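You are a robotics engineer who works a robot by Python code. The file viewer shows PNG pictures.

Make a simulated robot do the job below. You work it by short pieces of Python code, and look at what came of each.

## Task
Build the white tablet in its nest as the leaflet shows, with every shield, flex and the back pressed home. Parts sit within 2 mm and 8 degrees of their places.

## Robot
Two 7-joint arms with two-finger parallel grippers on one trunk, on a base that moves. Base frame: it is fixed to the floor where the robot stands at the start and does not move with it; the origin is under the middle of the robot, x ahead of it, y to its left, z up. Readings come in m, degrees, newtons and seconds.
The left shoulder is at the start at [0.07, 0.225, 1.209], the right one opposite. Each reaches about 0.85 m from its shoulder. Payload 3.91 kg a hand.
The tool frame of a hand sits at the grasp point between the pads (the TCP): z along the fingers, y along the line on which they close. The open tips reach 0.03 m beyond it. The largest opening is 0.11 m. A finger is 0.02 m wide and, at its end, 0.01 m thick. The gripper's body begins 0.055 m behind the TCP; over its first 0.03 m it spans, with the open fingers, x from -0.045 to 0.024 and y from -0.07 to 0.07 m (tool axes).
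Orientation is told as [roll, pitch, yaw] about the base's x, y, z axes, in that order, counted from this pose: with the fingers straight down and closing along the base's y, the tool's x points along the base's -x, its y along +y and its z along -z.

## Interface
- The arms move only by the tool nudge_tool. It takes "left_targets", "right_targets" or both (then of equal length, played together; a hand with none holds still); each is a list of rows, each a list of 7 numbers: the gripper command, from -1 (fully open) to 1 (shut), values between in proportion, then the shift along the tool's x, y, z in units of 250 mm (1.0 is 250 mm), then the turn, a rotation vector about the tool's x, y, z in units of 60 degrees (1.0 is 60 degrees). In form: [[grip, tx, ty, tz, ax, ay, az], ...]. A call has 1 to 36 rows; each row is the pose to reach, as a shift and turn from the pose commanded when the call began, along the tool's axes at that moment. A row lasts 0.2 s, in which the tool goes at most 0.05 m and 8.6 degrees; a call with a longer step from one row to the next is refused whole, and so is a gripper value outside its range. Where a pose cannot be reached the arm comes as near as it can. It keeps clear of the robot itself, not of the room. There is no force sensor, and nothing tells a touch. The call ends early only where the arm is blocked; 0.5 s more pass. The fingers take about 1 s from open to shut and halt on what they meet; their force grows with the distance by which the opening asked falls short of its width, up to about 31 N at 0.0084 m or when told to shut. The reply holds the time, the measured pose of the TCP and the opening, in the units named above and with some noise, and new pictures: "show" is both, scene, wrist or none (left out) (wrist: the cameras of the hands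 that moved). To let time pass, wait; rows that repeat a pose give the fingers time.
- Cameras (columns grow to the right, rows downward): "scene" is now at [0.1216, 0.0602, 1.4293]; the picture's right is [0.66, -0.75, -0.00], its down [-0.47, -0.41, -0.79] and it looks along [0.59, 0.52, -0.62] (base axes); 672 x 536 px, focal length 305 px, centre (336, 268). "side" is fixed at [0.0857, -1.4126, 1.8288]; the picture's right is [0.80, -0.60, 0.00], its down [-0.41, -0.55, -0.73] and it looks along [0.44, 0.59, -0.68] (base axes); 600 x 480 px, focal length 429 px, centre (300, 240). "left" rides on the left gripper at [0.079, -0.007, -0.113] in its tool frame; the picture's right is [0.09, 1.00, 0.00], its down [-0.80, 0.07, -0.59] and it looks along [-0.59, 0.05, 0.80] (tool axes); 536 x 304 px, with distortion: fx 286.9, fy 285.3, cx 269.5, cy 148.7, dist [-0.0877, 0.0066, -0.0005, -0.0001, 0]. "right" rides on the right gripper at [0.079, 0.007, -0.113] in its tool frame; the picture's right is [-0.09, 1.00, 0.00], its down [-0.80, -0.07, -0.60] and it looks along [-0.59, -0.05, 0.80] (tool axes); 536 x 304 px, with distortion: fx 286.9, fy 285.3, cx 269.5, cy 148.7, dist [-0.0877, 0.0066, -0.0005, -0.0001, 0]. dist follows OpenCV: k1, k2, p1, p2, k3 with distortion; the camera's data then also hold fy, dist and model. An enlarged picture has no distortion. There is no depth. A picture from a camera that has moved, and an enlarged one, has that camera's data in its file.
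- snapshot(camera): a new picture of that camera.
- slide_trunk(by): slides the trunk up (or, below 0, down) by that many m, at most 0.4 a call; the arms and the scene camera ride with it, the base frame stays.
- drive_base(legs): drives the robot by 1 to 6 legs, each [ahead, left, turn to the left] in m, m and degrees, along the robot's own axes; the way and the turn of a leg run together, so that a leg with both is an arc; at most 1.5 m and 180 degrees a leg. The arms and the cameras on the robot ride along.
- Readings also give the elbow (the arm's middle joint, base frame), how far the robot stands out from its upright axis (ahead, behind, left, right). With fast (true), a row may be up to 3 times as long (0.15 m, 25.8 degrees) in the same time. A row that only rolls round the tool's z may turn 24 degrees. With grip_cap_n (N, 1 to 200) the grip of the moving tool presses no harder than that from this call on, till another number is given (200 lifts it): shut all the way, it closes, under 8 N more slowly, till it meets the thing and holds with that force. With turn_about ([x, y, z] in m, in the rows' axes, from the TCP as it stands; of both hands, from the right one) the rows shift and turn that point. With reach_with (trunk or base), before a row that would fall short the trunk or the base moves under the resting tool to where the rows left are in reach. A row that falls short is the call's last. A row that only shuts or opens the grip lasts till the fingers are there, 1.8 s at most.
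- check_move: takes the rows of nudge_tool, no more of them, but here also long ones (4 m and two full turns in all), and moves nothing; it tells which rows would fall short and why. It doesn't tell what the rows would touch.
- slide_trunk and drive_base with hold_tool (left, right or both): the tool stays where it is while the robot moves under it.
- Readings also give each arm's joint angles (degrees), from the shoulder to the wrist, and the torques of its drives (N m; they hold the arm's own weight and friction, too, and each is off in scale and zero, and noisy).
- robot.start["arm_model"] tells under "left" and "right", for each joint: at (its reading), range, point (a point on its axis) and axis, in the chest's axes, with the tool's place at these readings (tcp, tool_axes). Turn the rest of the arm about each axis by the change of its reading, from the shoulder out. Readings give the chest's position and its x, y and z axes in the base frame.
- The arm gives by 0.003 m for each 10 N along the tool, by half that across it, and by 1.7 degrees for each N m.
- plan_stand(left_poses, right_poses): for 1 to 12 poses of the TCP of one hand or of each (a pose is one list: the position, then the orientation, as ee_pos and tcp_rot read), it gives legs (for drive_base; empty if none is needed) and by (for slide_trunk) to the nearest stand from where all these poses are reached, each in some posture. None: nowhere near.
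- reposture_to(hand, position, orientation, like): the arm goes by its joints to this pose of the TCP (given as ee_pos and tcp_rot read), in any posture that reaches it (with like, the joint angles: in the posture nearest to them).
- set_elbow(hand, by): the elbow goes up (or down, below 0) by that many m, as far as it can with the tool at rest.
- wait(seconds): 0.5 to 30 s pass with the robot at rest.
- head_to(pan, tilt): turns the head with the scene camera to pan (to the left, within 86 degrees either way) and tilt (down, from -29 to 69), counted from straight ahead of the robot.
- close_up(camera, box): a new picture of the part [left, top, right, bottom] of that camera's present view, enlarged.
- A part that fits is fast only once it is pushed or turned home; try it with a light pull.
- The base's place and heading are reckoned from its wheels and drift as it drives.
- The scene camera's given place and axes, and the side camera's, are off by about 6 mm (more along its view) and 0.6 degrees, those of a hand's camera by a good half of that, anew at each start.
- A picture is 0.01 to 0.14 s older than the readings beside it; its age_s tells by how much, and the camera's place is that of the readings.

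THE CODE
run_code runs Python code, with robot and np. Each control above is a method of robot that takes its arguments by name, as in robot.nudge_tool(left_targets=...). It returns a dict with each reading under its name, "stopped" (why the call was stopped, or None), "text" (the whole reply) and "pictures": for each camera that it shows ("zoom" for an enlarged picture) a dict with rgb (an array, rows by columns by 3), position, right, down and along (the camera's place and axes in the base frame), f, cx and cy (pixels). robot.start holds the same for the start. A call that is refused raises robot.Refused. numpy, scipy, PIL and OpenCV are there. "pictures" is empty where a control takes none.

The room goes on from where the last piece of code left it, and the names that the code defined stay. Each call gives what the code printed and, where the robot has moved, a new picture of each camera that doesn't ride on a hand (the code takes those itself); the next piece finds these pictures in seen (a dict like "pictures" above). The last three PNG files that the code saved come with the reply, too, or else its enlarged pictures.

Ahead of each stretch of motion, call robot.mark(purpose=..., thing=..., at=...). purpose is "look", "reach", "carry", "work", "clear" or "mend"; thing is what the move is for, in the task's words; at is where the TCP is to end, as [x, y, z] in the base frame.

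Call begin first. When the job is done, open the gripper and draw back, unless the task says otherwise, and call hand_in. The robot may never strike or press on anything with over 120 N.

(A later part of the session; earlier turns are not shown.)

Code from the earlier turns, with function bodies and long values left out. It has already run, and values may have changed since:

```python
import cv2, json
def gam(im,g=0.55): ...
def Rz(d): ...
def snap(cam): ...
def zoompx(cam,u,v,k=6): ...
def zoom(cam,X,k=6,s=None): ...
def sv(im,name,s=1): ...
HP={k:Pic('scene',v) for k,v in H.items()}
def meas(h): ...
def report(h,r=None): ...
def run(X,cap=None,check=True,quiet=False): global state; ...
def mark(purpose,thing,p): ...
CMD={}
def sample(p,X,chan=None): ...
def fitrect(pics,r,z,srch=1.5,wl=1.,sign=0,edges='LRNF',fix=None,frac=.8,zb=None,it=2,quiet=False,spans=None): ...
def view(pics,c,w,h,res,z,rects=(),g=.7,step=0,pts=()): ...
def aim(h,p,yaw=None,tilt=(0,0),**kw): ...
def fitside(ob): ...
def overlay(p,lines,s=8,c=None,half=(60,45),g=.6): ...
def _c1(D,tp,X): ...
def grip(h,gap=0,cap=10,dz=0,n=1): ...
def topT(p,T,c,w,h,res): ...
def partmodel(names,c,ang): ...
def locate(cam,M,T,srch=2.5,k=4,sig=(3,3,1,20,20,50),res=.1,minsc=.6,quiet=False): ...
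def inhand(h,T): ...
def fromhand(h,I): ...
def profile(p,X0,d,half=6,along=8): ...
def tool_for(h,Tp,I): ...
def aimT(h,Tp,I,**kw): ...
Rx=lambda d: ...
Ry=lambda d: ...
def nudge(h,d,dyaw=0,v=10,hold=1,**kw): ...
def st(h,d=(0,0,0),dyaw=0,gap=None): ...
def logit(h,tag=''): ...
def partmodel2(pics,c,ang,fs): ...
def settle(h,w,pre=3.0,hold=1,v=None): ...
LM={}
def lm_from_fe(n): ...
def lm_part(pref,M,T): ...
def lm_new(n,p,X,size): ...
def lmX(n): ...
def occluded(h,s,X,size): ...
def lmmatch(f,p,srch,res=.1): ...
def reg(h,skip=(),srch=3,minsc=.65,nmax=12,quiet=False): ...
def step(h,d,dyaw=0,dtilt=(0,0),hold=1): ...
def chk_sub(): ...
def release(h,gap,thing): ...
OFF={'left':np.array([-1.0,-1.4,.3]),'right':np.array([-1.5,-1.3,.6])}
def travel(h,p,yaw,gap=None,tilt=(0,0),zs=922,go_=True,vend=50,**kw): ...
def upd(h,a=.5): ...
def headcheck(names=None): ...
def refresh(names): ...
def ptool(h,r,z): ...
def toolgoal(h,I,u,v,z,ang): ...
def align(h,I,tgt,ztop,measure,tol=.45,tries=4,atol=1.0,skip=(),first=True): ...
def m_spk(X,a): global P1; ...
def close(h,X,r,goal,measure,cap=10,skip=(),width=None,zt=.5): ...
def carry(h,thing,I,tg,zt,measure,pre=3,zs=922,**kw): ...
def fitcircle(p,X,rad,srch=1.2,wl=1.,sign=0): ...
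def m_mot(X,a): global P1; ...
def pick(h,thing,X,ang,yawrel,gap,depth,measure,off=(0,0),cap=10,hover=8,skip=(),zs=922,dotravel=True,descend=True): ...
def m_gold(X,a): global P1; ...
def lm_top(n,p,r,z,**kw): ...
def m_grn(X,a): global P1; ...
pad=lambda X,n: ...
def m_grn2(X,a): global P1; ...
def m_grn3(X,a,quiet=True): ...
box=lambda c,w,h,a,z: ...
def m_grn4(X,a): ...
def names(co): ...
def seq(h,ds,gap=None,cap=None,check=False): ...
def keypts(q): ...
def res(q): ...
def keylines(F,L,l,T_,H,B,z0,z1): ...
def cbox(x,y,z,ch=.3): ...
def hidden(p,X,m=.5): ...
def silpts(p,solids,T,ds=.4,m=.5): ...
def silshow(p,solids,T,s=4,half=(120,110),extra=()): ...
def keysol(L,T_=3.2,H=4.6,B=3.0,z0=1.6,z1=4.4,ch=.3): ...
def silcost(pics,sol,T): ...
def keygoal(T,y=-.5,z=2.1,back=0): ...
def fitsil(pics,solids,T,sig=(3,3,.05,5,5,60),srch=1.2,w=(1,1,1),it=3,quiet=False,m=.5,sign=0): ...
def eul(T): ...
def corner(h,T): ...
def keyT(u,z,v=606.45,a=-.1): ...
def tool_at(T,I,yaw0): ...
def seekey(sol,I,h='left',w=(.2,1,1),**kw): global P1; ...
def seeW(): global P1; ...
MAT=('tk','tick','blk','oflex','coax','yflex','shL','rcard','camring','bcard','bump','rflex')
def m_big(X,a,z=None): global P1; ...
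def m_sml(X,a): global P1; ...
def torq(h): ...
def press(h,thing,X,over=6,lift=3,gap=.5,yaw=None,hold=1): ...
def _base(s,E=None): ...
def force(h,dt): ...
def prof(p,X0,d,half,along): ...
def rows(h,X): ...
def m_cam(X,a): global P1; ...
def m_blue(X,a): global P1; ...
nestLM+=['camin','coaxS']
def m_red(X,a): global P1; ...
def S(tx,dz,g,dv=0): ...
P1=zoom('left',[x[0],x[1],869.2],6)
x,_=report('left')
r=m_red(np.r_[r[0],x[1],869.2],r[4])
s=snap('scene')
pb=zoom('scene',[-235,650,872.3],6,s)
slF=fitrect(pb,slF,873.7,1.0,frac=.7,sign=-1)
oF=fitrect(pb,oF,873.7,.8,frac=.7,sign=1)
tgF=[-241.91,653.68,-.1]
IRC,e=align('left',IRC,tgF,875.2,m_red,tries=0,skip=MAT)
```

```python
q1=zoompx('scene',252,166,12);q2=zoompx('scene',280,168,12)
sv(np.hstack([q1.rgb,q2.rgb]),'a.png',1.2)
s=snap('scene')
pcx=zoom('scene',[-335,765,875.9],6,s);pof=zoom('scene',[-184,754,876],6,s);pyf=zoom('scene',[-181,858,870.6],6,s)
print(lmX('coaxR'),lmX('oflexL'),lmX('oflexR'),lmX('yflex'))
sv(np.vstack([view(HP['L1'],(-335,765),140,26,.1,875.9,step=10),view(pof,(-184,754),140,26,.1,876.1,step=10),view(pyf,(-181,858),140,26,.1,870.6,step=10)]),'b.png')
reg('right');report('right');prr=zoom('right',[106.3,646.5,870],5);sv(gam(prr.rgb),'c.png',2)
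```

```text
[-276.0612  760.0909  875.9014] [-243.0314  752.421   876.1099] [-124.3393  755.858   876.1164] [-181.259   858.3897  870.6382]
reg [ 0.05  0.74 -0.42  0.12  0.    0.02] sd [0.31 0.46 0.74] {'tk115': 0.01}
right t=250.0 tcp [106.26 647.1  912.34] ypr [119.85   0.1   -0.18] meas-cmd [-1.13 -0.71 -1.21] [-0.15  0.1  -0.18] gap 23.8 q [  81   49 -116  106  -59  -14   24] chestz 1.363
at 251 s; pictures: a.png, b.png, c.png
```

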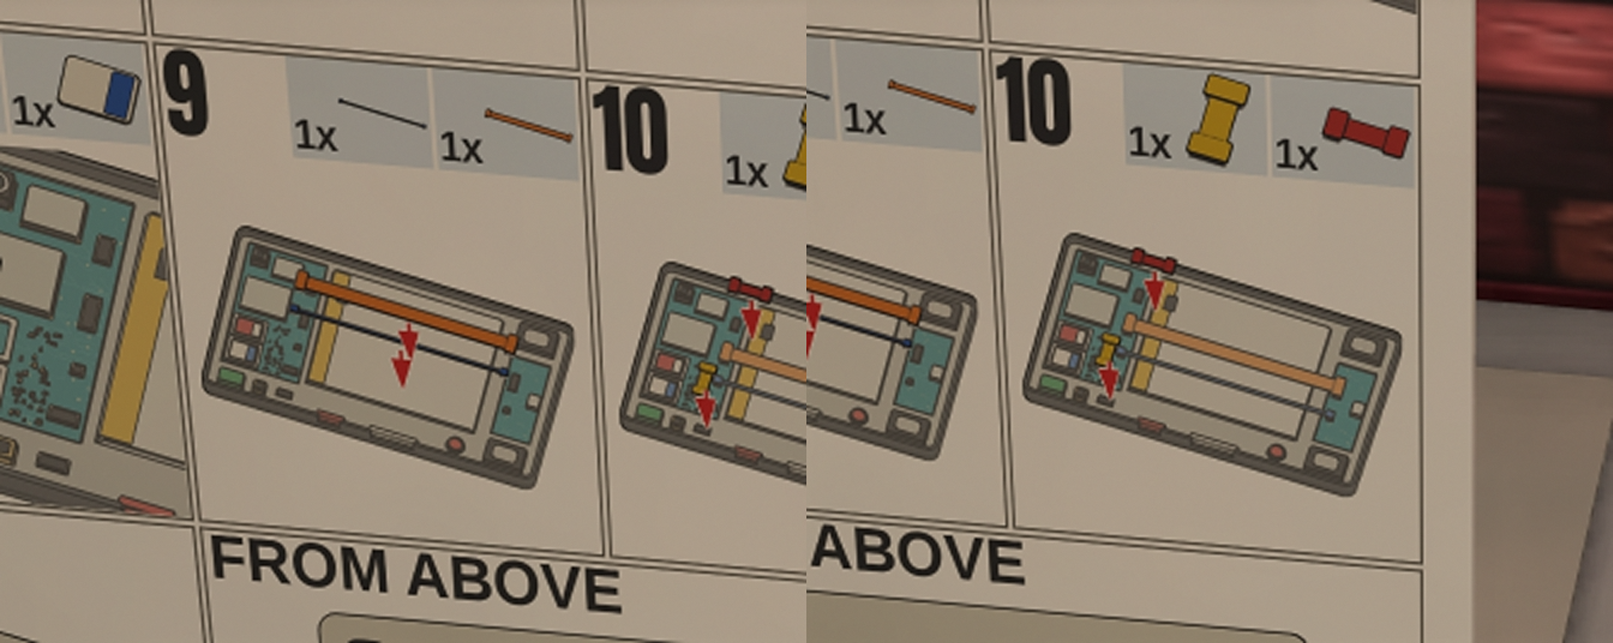

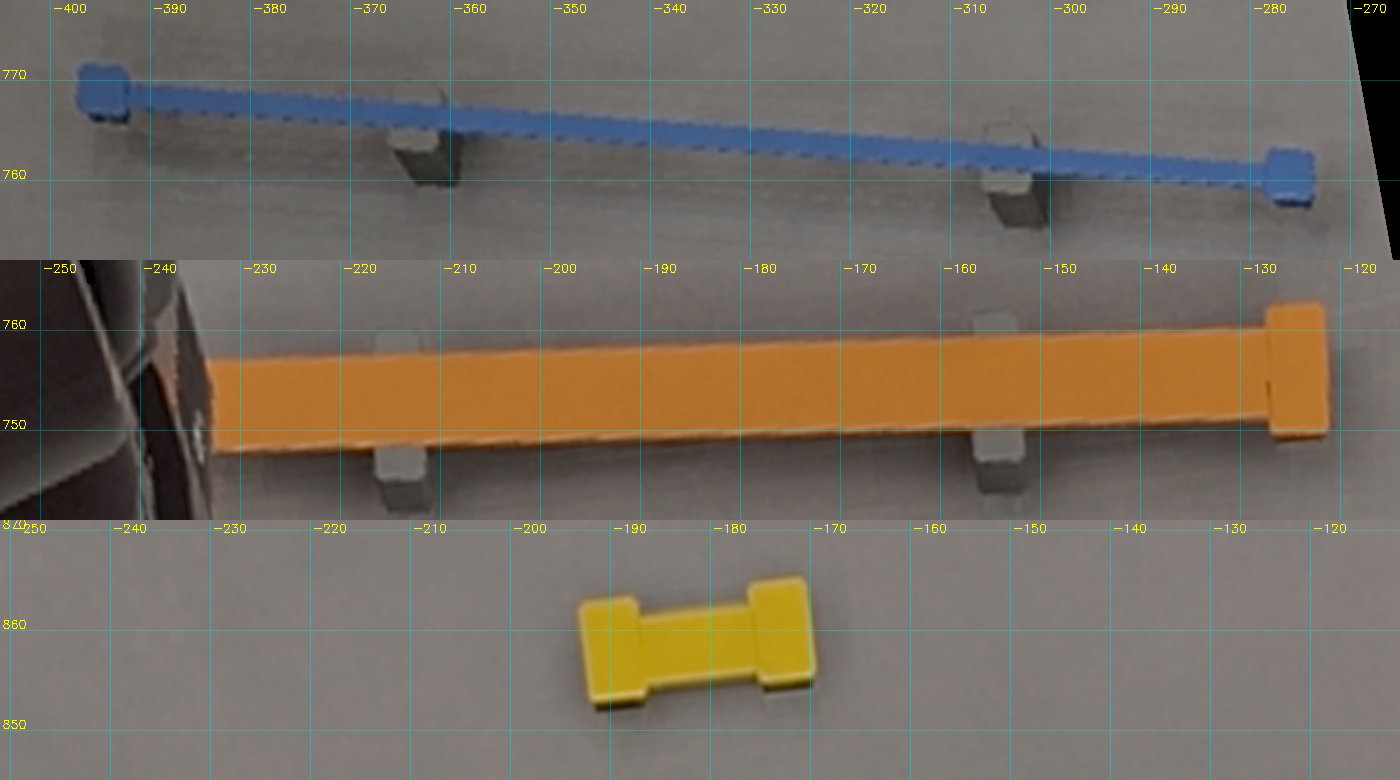

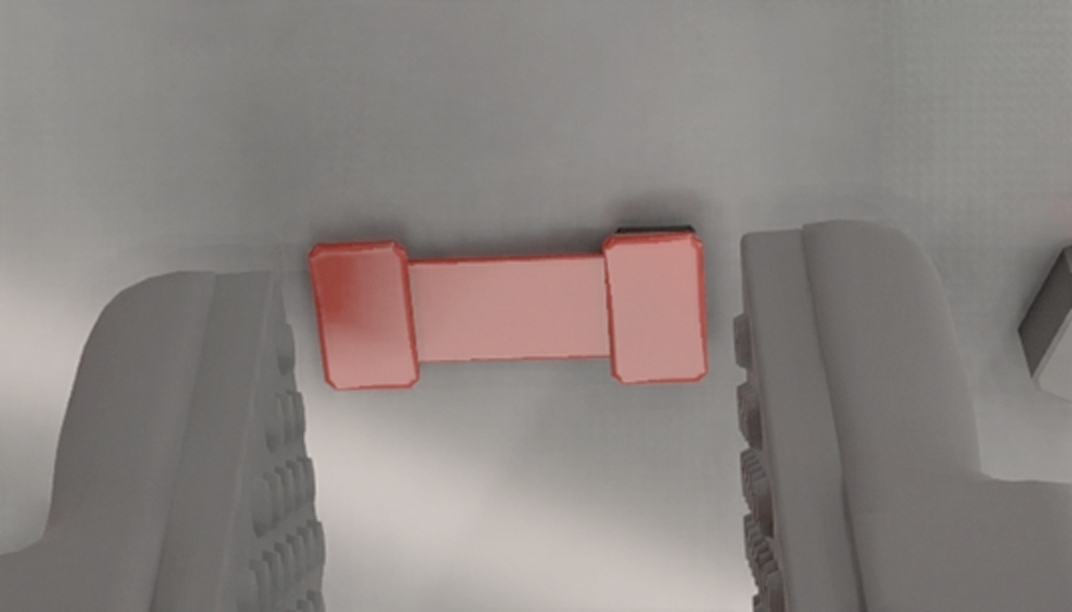

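```python
CX=np.array([-335.4,764.45,875.8]);OFF['left']=np.array([-.2,-1.5,.2])
mark('reach','blue coax',[CX[0],CX[1],903.7])
travel('left',[CX[0],CX[1],911],-94.2,12,zs=918,quiet=True)
s=snap('scene');headcheck(nestLM);refresh(nestLM)
pb=zoom('scene',[-205,660,873],6,s);ps_=zoom('scene',[-100,660,873],6,s)
SK={}
for n,p_,r0,z in[('cL',pb,[-213.8,650.6,4.2,4.2,0],873.4),('cR',ps_,[-94.8,650.4,4.2,4.2,0],873.4),('oL',pb,[-213.7,670.7,5,12,0],873.4),('oR',ps_,[-94.8,670.4,5,12,0],873.4),('rL',pb,[-213.7,692.7,5,9,0],873.4),('yF',pb,[-214.9,633.6,9,5,0],873.4),('yN',pb,[-215.3,616.1,9,5,0],873.7)]:
    SK[n]=fitrect(p_,[r0[0],r0[1],r0[2]-2,r0[3]-2,0],z,1.0,frac=.6,sign=-1,fix=[4],quiet=True);print(n,SK[n].round(2))
lm_new('redin',pb,[-237.7,653.7,873.35],(7,11));nestLM.append('redin')
reg('left');report('left')
ims=[zoom('left',X,6) for X in([-394.8,768.8,876],CX)];sv(np.vstack([gam(p.rgb) for p in ims]),'a.png',1.6);PCX=ims
sv(np.hstack([view(pb,(-212,655),40,96,.1,873.4,rects=list(SK.values()),step=10),view(ps_,(-95,655),40,96,.1,873.4,rects=list(SK.values()),step=10)]),'b.png')
```

```text
{'nconn': (0.99, (-0.1, 0.1)), 'batf0': (0.97, (-0.1, 0.1)), 'batf1': (0.98, (-0.1, 0.1)), 'batf2': (0.91, (-0.1, 0.1)), 'batf3': (0.91, (-0.1, 0.1)), 'batf4': (0.97, (-0.1, 0.1)), 'mconn1': (0.93, (-0.3, 0.1)), 'mconn2': (0.84, (-0.4, 0.1)), 'mconn4': (0.72, (-0.5, 0.1)), 'subf0': (0.92, (-0.1, 0.1)), 'subf1': (0.84, (-0.1, 0.0)), 'subf2': (0.94, (-0.1, 0.1)), 'subf3': (0.78, (-0.1, 0.1)), 'spk1': (0.98, (-0.1, 0.0)), 'spk2': (0.94, (-0.1, 0.1)), 'mot': (0.73, (-0.1, 0.1)), 'blkA': (0.96, (-0.1, 0.0)), 'blkB': (0.97, (-0.1, 0.0)), 'goldin': (0.87, (-0.1, 0.1)), 'grn': (0.9, (-0.1, 0.1)), 'redkey': (0.92, (-0.1, 0.1)), 'camin': (0.94, (-0.3, 0.2)), 'coaxS': (0.99, (-0.4, 0.1)), 'bluein':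 (0.91, (-0.4, -0.0))}
cL [-214.32  650.83    2.19    2.13    0.  ]
cR [-94.73 649.97   1.99   2.11   0.  ]
oL [-214.26  670.88    3.14   10.14    0.  ]
oR [-94.75 669.91   3.11  10.34   0.  ]
rL [-214.22  692.82    3.19    6.93    0.  ]
yF [-215.37  633.83    7.16    3.18    0.  ]
yN [-215.07  616.36    7.17    3.24    0.  ]
NO LANDMARKS ['coaxR', 'tk-300']
left t=253.3 tcp [-336.15  763.96  910.29] ypr [-94.43   0.25  -0.09] meas-cmd [-0.95 -1.99 -0.51] [-0.23  0.25 -0.09] gap 17.2 q [  79   37 -109   78  -63   -4   38] chestz 1.361
at 253 s; pictures: scene, side, a.png, b.png
```

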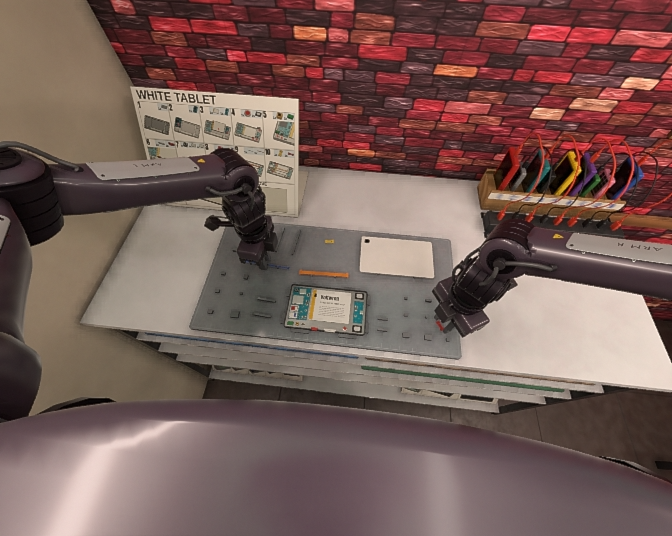

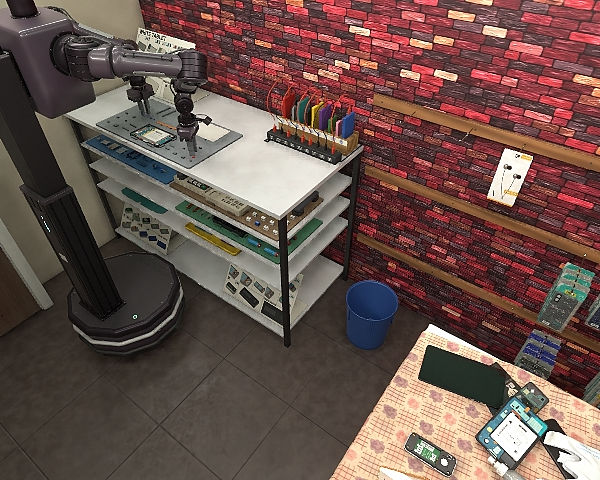

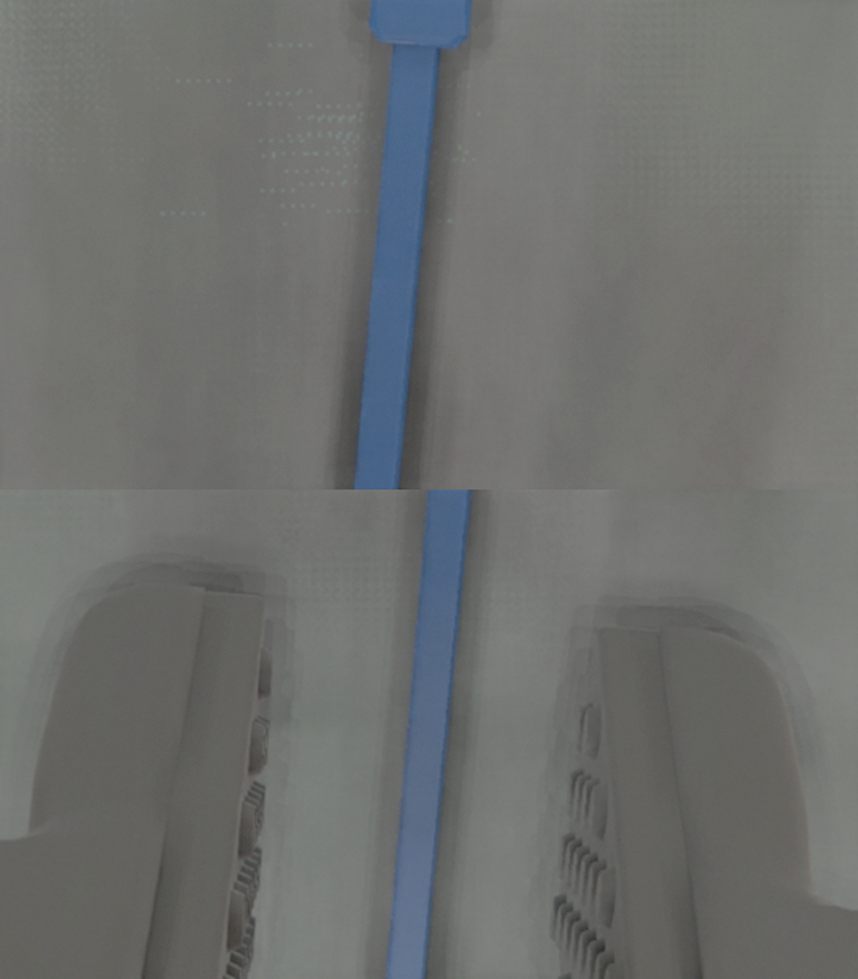

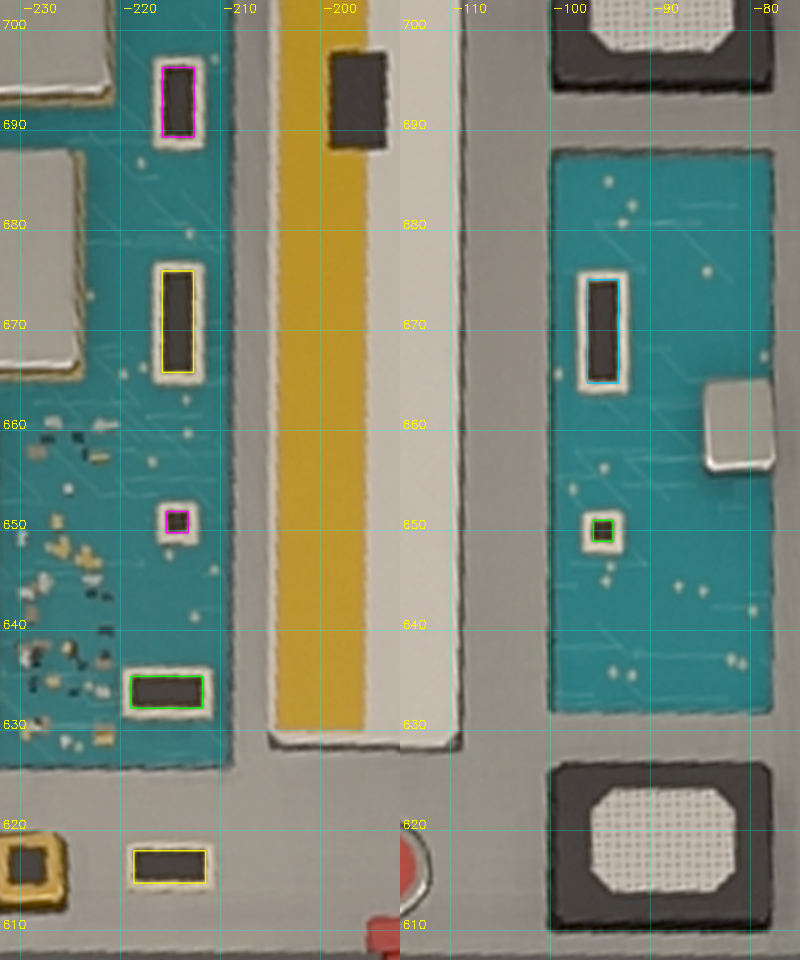

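```python
def strip_y(h,z,w,xs=(-12,0,12,25,38)):
    """sideways place of a strip in the tool frame (z: tool z of its top)"""
    x,R=meas(h);s_=snap(h);out=[]
    for xx in xs:
        X=x+R@[xx,0,z];p=zoom(h,X,6,s_);d=np.arange(-w/2-2.5,w/2+2.5,.03)
        v,ok=sample(p,X+d[None,:,None]*R[:,1]+np.linspace(-2,2,9)[:,None,None]*R[:,0]);v=v.mean(0);g=np.linalg.norm(cv2.GaussianBlur(np.gradient(v[:,1:],axis=0).astype(np.float32),(1,13),3),axis=1)
        k=int(round(w/.03));sc=np.array([g[max(0,i-6):i+7].max()+g[i+k-6:i+k+7].max() for i in range(6,len(d)-k-7)]);i=sc.argmax()+6
        a=i-6+g[i-6:i+7].argmax();b=i+k-6+g[i+k-6:i+k+7].argmax();out.append((xx,(d[a]+d[b])/2,d[b]-d[a]))
    out=np.array(out);k=np.polyfit(out[:,0],out[:,1],1);return k[1],np.degrees(k[0]),out
x,R=meas('left');y0,ang,o=strip_y('left',x[2]-875.7,2.2);print(y0,ang,o.round(2))
d=R@[0,y0,0];d[2]=903.55-(x[2]+.35);print(d)
seq('left',[d*[1,1,.5],d,d])
x,_=report('left');y0,ang,o=strip_y('left',x[2]-875.7,2.2);print(y0,ang,o.round(2))
P1=zoom('left',CX,6);sv(gam(P1.rgb),'a.png',2)
s=snap('scene');sv(gam(zoom('scene',CX+[15,0,0],12,s).rgb),'b.png',1.3)
```

```text
0.5719172210849266 -0.37704816008896735 [[-12.     0.66   2.46]
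 [  0.     0.58   2.43]
 [ 12.     0.46   2.43]
 [ 25.     0.39   2.4 ]
 [ 38.     0.34   2.43]]
[ 0.0442  0.5702 -7.0936]
left t=254.7 tcp [-335.11  766.4   903.28] ypr [-94.49   0.26  -0.15] meas-cmd [ 0.04 -0.12 -0.43] [-0.29  0.26 -0.15] gap 17.2 q [  79   36 -110   77  -62   -3   37] chestz 1.361 
-0.6502526867963343 -0.45357937018576616 [[-12.    -0.56   2.43]
 [  0.    -0.65   2.43]
 [ 12.    -0.75   2.4 ]
 [ 25.    -0.86   2.43]
 [ 38.    -0.95   2.43]]
at 255 s; pictures: scene, side, a.png, b.png
```

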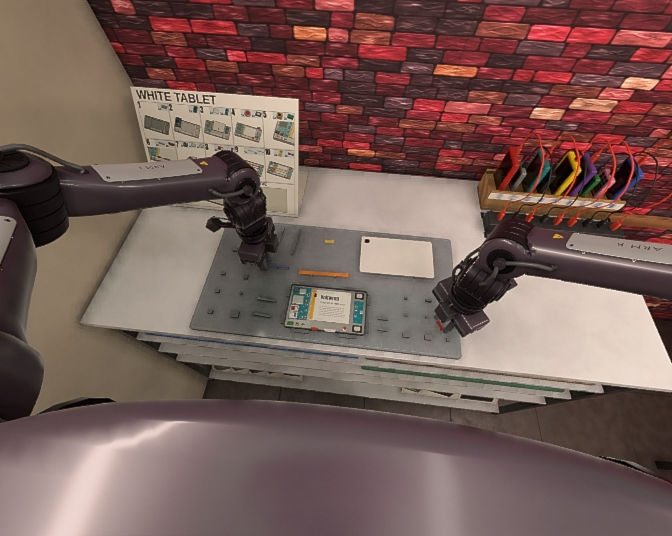

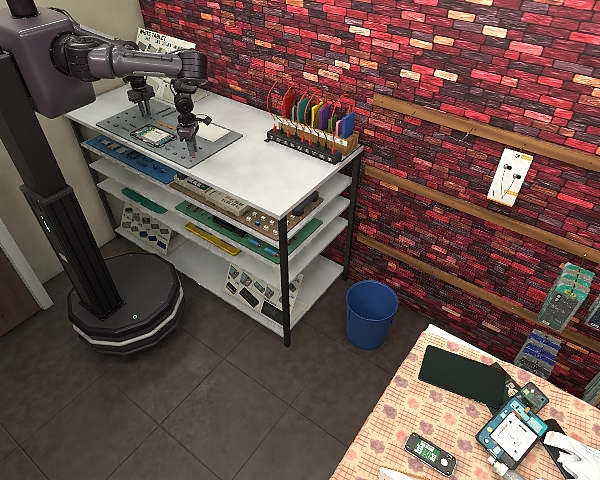

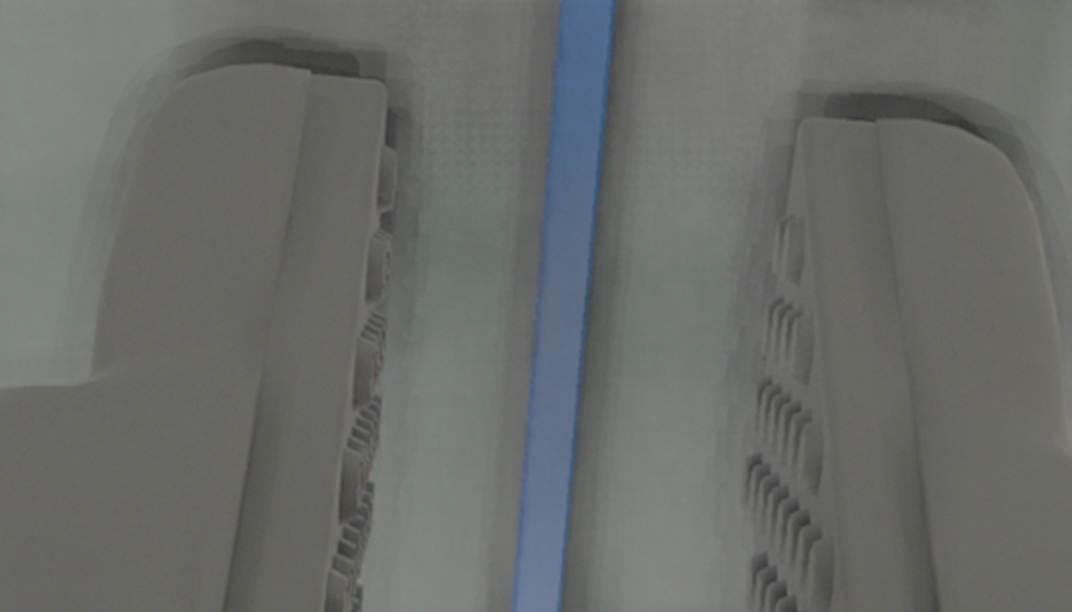

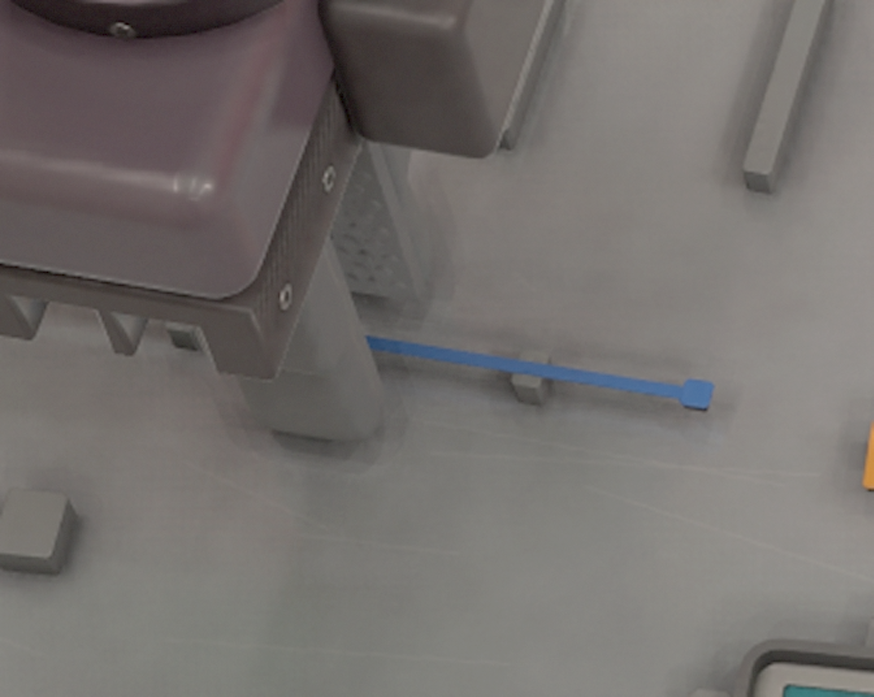

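```python
def endfit(X,size,a,z=None,srch=1.5,k=6,cam='scene',edges='LRNF'):
    global PE
    PE=zoom(cam,X,k);return fitrect(PE,[X[0],X[1],size[0],size[1],a],X[2],srch,wl=.15,frac=.6,quiet=True,edges=edges,fix=[4],zb=X[2]-.7)
e0=endfit(np.array([-276.06,760.1,875.9]),(5,5),-4.2);print(e0)
grip('left',0,7);x,_=report('left')
print(strip_y('left',x[2]-875.7,2.4,xs=(15,25,38)))
e1=endfit(np.array([-276.06,760.3,875.9]),(5,5),-4.2);print(e1)
P1=zoom('left',CX+[-10,0,0],6);sv(gam(P1.rgb),'a.png',2);sv(gam(zoom('scene',CX+[15,0,0],12).rgb),'b.png',1.3)
```

```text
[-276.1394  760.69      4.6837    4.9248   -4.2   ]
left t=255.7 tcp [-335.53  766.    903.78] ypr [-94.56  -0.01  -0.06] meas-cmd [-0.37 -0.52  0.07] [-0.36 -0.01 -0.06] gap 1.8 q [  78   36 -110   77  -62   -4   38] chestz 1.361 
left t=255.7 tcp [-335.53  766.    903.78] ypr [-94.56  -0.01  -0.06] meas-cmd [-0.37 -0.52  0.07] [-0.36 -0.01 -0.06] gap 1.8 q [  78   36 -110   77  -62   -4   38] chestz 1.361 
(np.float64(-0.06518796992483553), np.float64(0.07754316024326828), array([[15.  , -0.04,  2.46],
       [25.  , -0.04,  2.46],
       [38.  , -0.01,  2.46]]))
[-275.9357  761.2566    4.5759    4.9677   -4.2   ]
at 256 s; pictures: scene, side, a.png, b.png
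```

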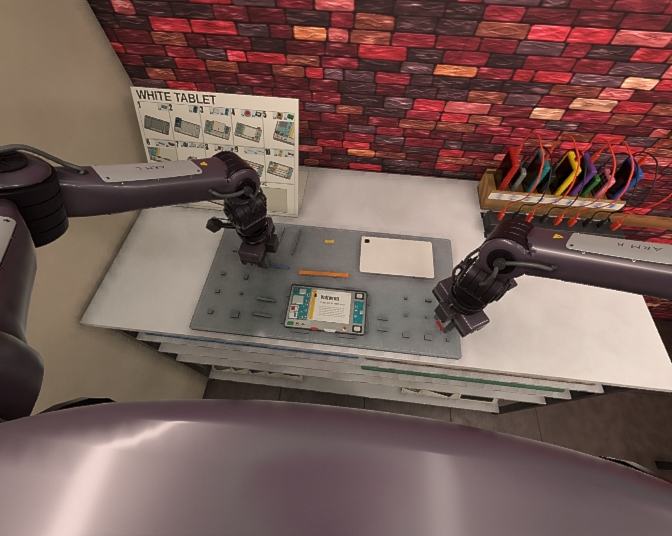

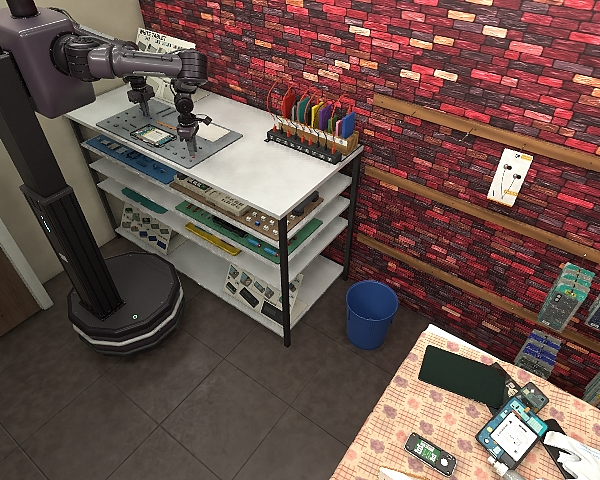

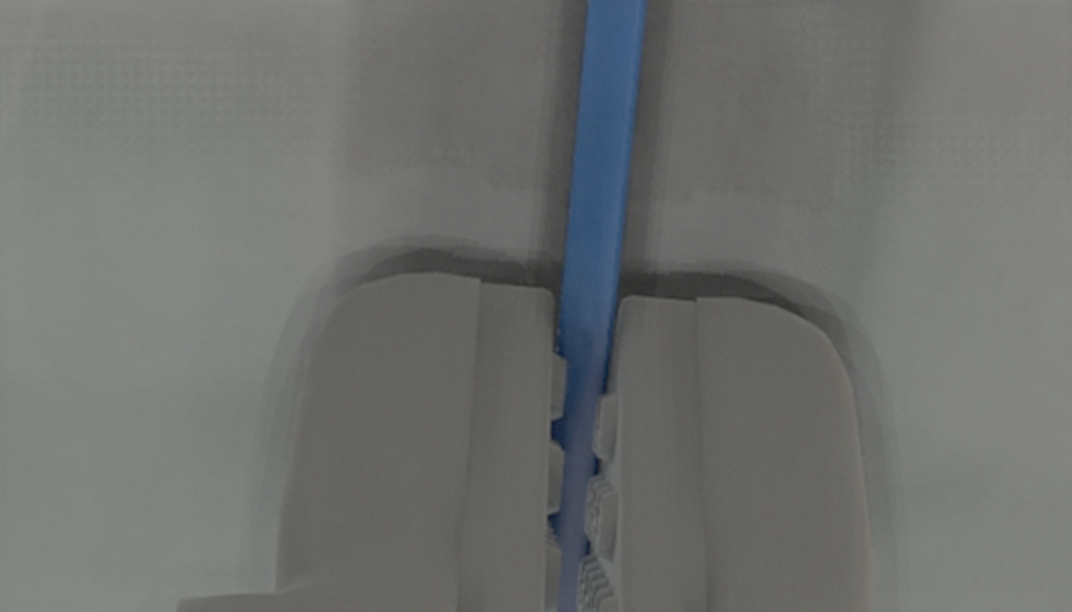

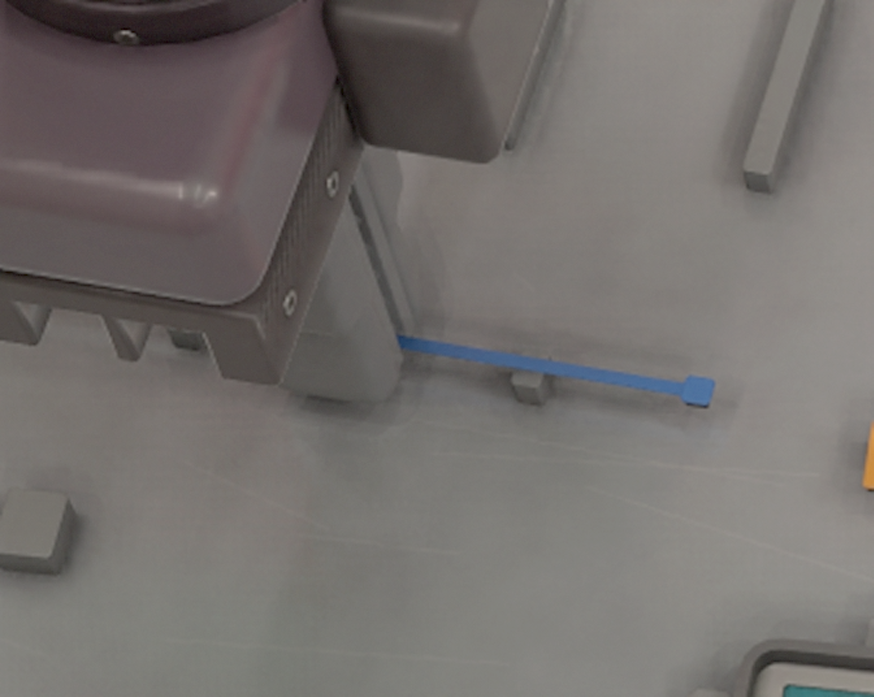

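```python
LM.pop('coaxR')
cC=(SK['cL'][:2]+SK['cR'][:2])/2;dd=SK['cR'][:2]-SK['cL'][:2];aX=np.degrees(np.arctan2(dd[1],dd[0]));print(cC,aX)
OFF['left']=np.array([-.2,-1.5,.5]);mark('carry','blue coax',[cC[0],cC[1],905.4])
travel('left',[cC[0],cC[1],907.6],-90+aX+.2,zs=920,vend=35,quiet=True)
def longerr(h,w,size,L,sL,sR,zt=28.1,skip=()):
    reg(h,skip=MAT+skip,quiet=True);upd(h);report(h);x,R=meas(h);y0,ang,o=strip_y(h,zt,w,xs=(14,22,30,38))
    P=lambda xx: x+R@[xx,y0+np.tan(np.radians(ang))*xx,zt]
    a,b=P(L/2),P(-L/2);e=endfit(b+[0,0,.2],size,0);print('left end v err',round(a[1]-sL[1],2),'right end v err',round(b[1]-sR[1],2),'z',a[2].round(2),b[2].round(2),'| head: right end',(e[:2]-sR[:2]).round(2),e[2:4].round(2))
    return np.array([e[0]-L/2-(sL[0]+sR[0])/2,(a[1]+b[1]-sL[1]-sR[1])/2,x[2]]),np.degrees(((b[1]-sR[1])-(a[1]-sL[1]))/L)
e,ea=longerr('left',2.4,(4.7,5),119.05,SK['cL'],SK['cR'],skip=('coaxS',));print(e,ea)
sv(gam(snap('left').rgb),'a.png',2);sv(PE.rgb,'b.png',1.3)
```

```text
[-154.5262  650.4017] -0.41391500562363853
left t=258.6 tcp [-154.47  649.    907.09] ypr [-90.63  -0.03  -0.21] meas-cmd [-0.15 -2.9  -0.01] [-0.42 -0.03 -0.21] gap 1.8 q [  72   20 -105   93  -69  -18   72] chestz 1.364 
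left end v err -1.13 right end v err -1.76 z 878.78 879.21 | head: right end [ 0.33 -1.02] [4.72 4.83]
[  0.5979  -1.4444 907.0923] -0.3017882324630719
at 259 s; pictures: scene, side, a.png, b.png
```

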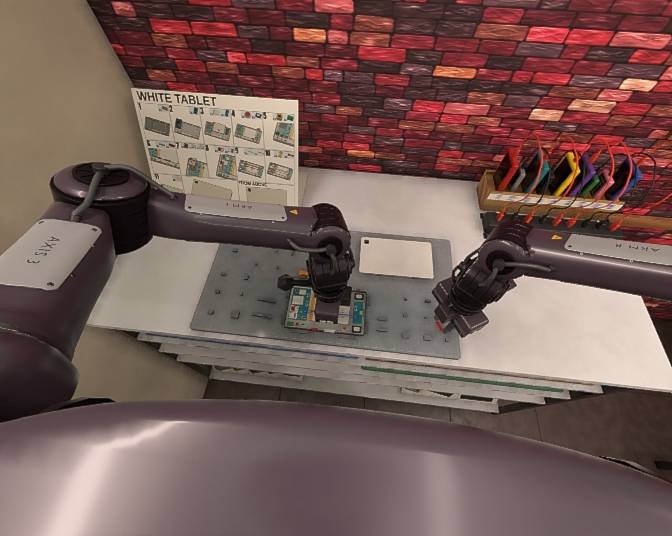

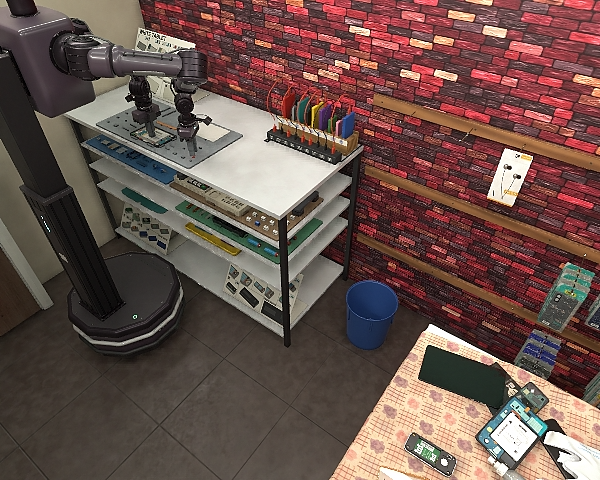

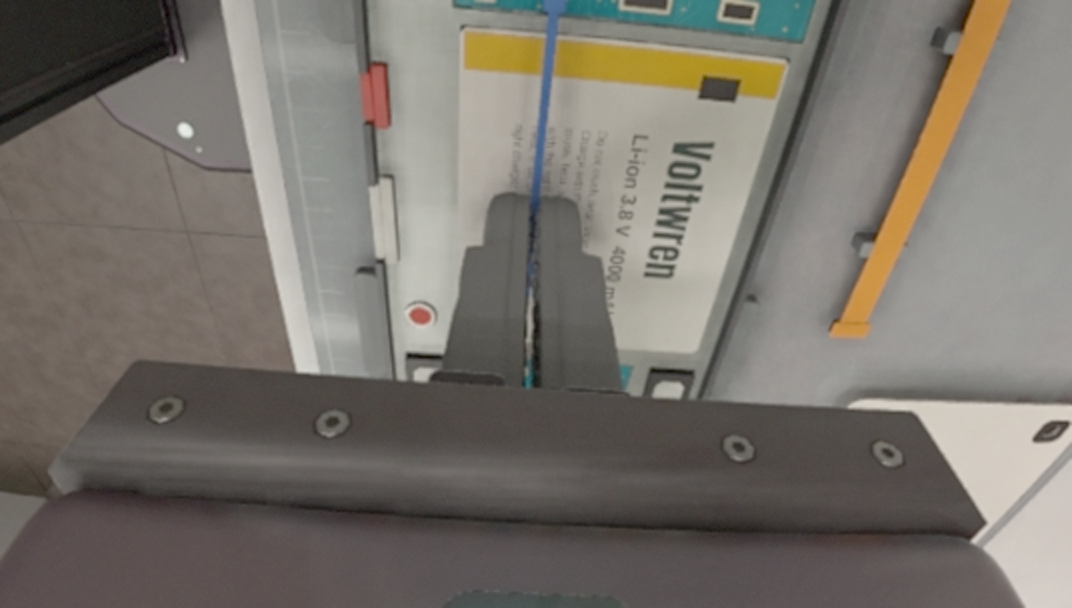

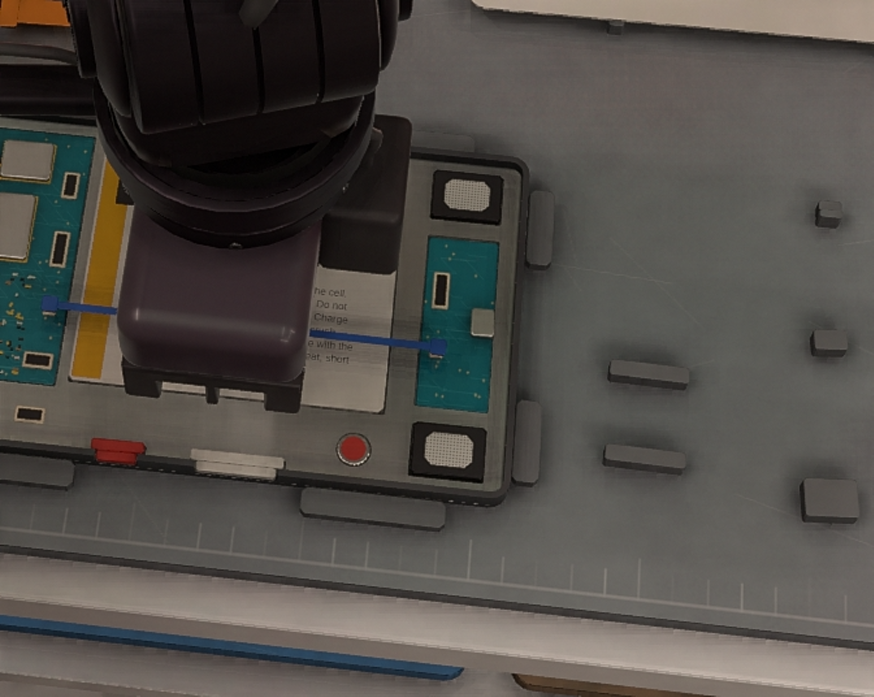

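```python
step('left',[-.5,1.0,-1.7],.3)
e,ea=longerr('left',2.4,(4.7,5),119.05,SK['cL'],SK['cR'],skip=('coaxS',));print(e,ea)
x=meas('left')[0];print(endfit(np.r_[SK['cL'][:2],x[2]-27.9],(4.7,5),0)[:2]-SK['cL'][:2])
sv(np.hstack([view(PE,SK['cL'][:2],20,20,.04,x[2]-27.9,rects=[[*SK['cL'][:2],5,5,0]]),view(zoom('scene',np.r_[SK['cR'][:2],877],6),SK['cR'][:2],20,20,.04,x[2]-27.9,rects=[[*SK['cR'][:2],5,5,0]])]),'a.png')
```

```text
left t=259.1 tcp [-155.87  650.83  905.51] ypr [-90.07  -0.03  -0.11] meas-cmd [-1.05 -2.07  0.11] [-0.15 -0.03 -0.11] gap 1.8 q [  72   20 -105   92  -69  -18   72] chestz 1.364 
left end v err 0.11 right end v err 0.68 z 877.3 877.52 | head: right end [-1.09  1.36] [5.08 4.91]
[ -0.8168   0.3978 905.514 ] 0.27428581005243613
[-0.8221  0.7347]
at 259 s; pictures: scene, side, a.png
```

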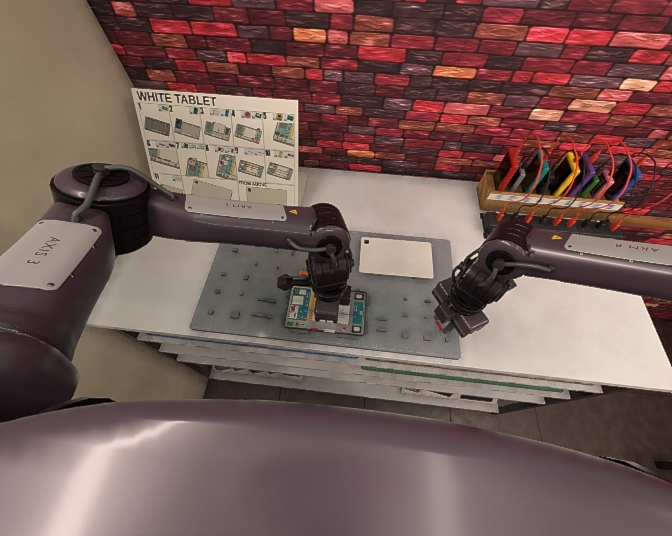

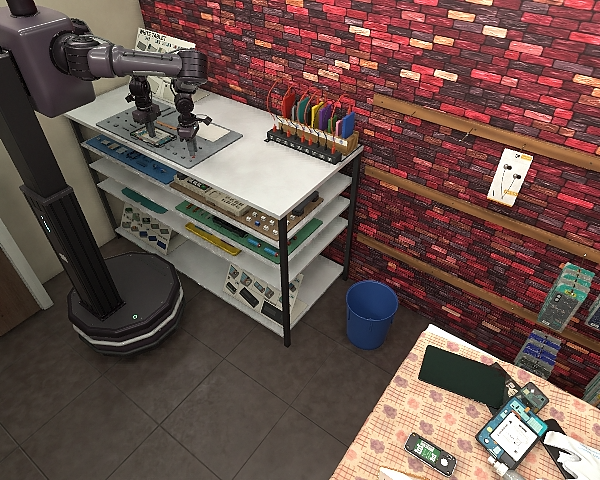

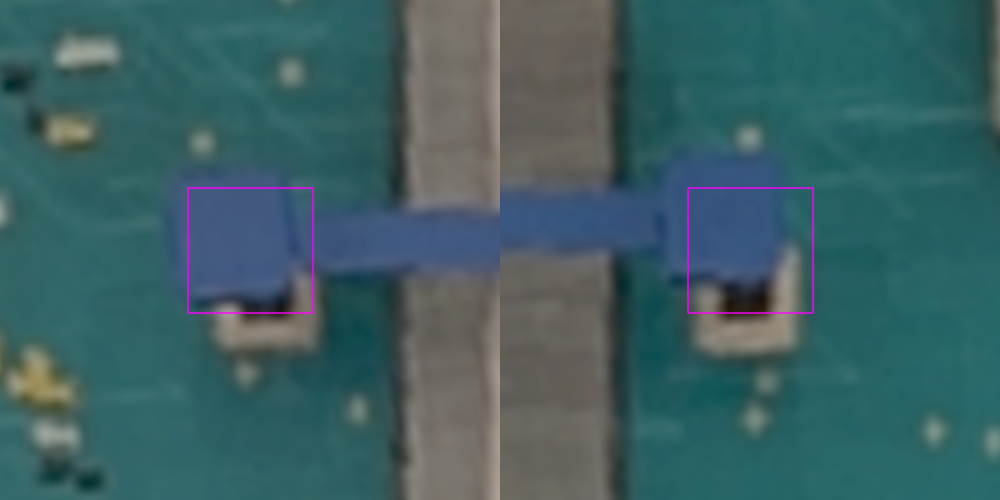

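```python
release('left',7,'blue coax')
def ends(sL,sR,size,z,name='a.png',W=20):
    out=[];ims=[]
    for sk in(sL,sR):
        e=endfit(np.r_[sk[:2],z],size,0,k=8);out.append(e[:2]-sk[:2]);ims.append(view(PE,sk[:2],W,W,W/500,z,rects=[[*sk[:2],*size,0]]))
    print('ends',np.round(out,2).tolist());sv(np.hstack(ims),name);return np.array(out)
ec=ends(SK['cL'],SK['cR'],(5,5),876.0)
reg('left',skip=MAT+('coaxS',),quiet=True);upd('left');x,_=report('left');y0,ang,o=strip_y('left',x[2]-875.8,2.4,xs=(0,14,30,45));R=meas('left')[1]
print([round((x+R@[xx,y0+np.tan(np.radians(ang))*xx,x[2]-875.8])[1]-sk[1],2) for xx,sk in((59.5,SK['cL']),(-59.5,SK['cR']))])
```

```text
ends [[0.51, 0.2], [-0.1, 0.87]]
left t=259.9 tcp [-155.52  650.75  905.33] ypr [-89.99   0.07  -0.09] meas-cmd [-0.69 -2.15 -0.07] [-0.08  0.07 -0.09] gap 7.2 q [  72   20 -105   92  -69  -18   72] chestz 1.364 
[np.float64(0.03), np.float64(0.89)]
at 260 s; pictures: scene, side, a.png
```

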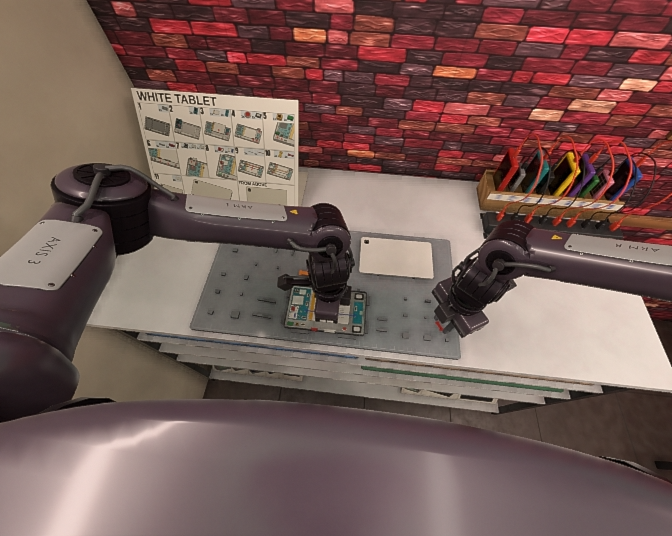

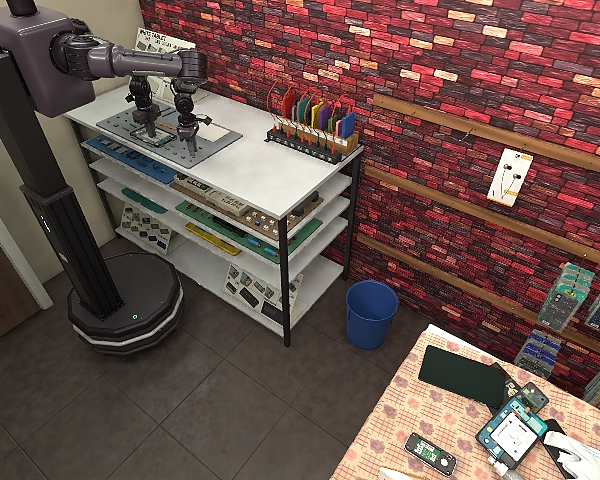

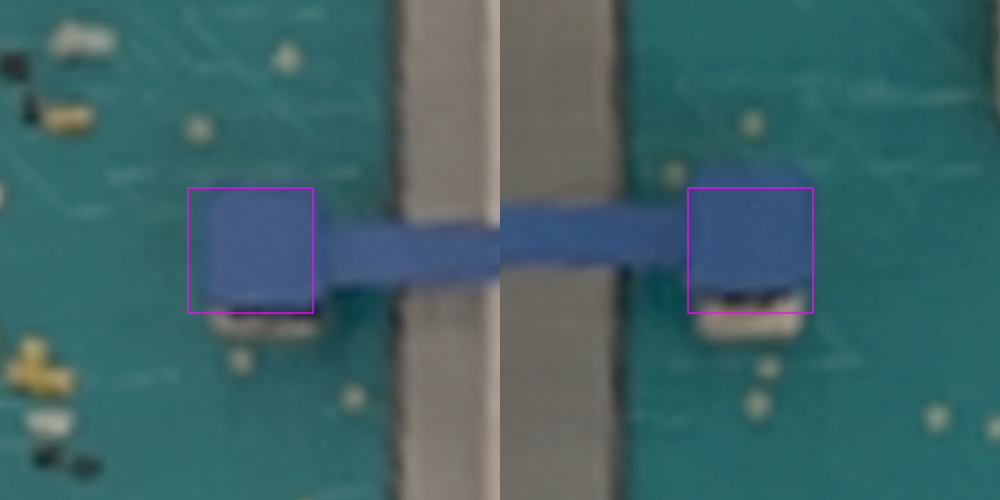

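```python
def press(h,thing,X,over=6,lift=3,gap=0,hold=1,cap=20):
    """shut the fingers on the way over X (top of the part) and press down"""
    mark('work',thing,[X[0],X[1],X[2]+29.9]);c=CMD[h];p=np.array([X[0],X[1],X[2]+29.9])-OFF[h]
    S=lambda p,g: np.r_[p,c['yaw'],c['tilt'],g]
    up=np.r_[c['p'][:2],max(c['p'][2],p[2]+lift)];D=np.linalg.norm(up[:2]-p[:2]);n=max(1,int(np.ceil(max(D/26,abs(c['gap']-gap)/14))))
    R=[st(h,up-c['p'])] if up[2]>c['p'][2]+.5 else []
    for k in range(1,n+1): f=.5-.5*np.cos(np.pi*k/n) if n>2 else k/n;R.append(S(np.r_[up[:2]+(p[:2]-up[:2])*f,up[2]+(min(3,D/30)*np.sin(np.pi*k/n))],gap))
    R+=[S(p+[0,0,1],gap),S(p+[0,0,-over/3],gap),S(p+[0,0,-2*over/3],gap)]+[S(p+[0,0,-over],gap)]*(1+hold)
    return run({h:np.array(R)},cap,check=D>30,quiet=True)
OFF['left']=np.array([-.2,-1.8,.4])
press('left','blue coax',[-218.0,650.9,876.0],over=6,lift=4)
reg('left',skip=MAT+('coaxS',),quiet=True);report('left')
e=endfit(np.r_[SK['cR'][:2],876],(5,5),0,k=8);print(e[:2]-SK['cR'][:2]);sv(view(PE,SK['cR'][:2],20,20,.04,876,rects=[[*SK['cR'][:2],5,5,0]]),'a.png')
sv(gam(zoom('left',[-222,651,875],5).rgb),'b.png',2)
```

```text
reg [-1.07 -0.32 -0.24 -0.58 -0.14 -1.03] sd [0.08 0.06 0.17] {'redin': 0.14, 'bluein': 0.2, 'nconn': 0.48, 'goldin': 0.41, 'mconn1': 0.13, 'grn': 0.5, 'batf4': 0.58, 'camin': 0.04}
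left t=261.8 tcp [-218.95  651.97  905.72] ypr [-90.13   0.25  -0.15] meas-cmd [-1.15 -0.73  6.22] [-0.21  0.25 -0.15] gap 0.0 q [  73   30 -107   98  -66  -17   66] chestz 1.365 
[0.1791 1.3267]
at 263 s; pictures: scene, side, a.png, b.png
```

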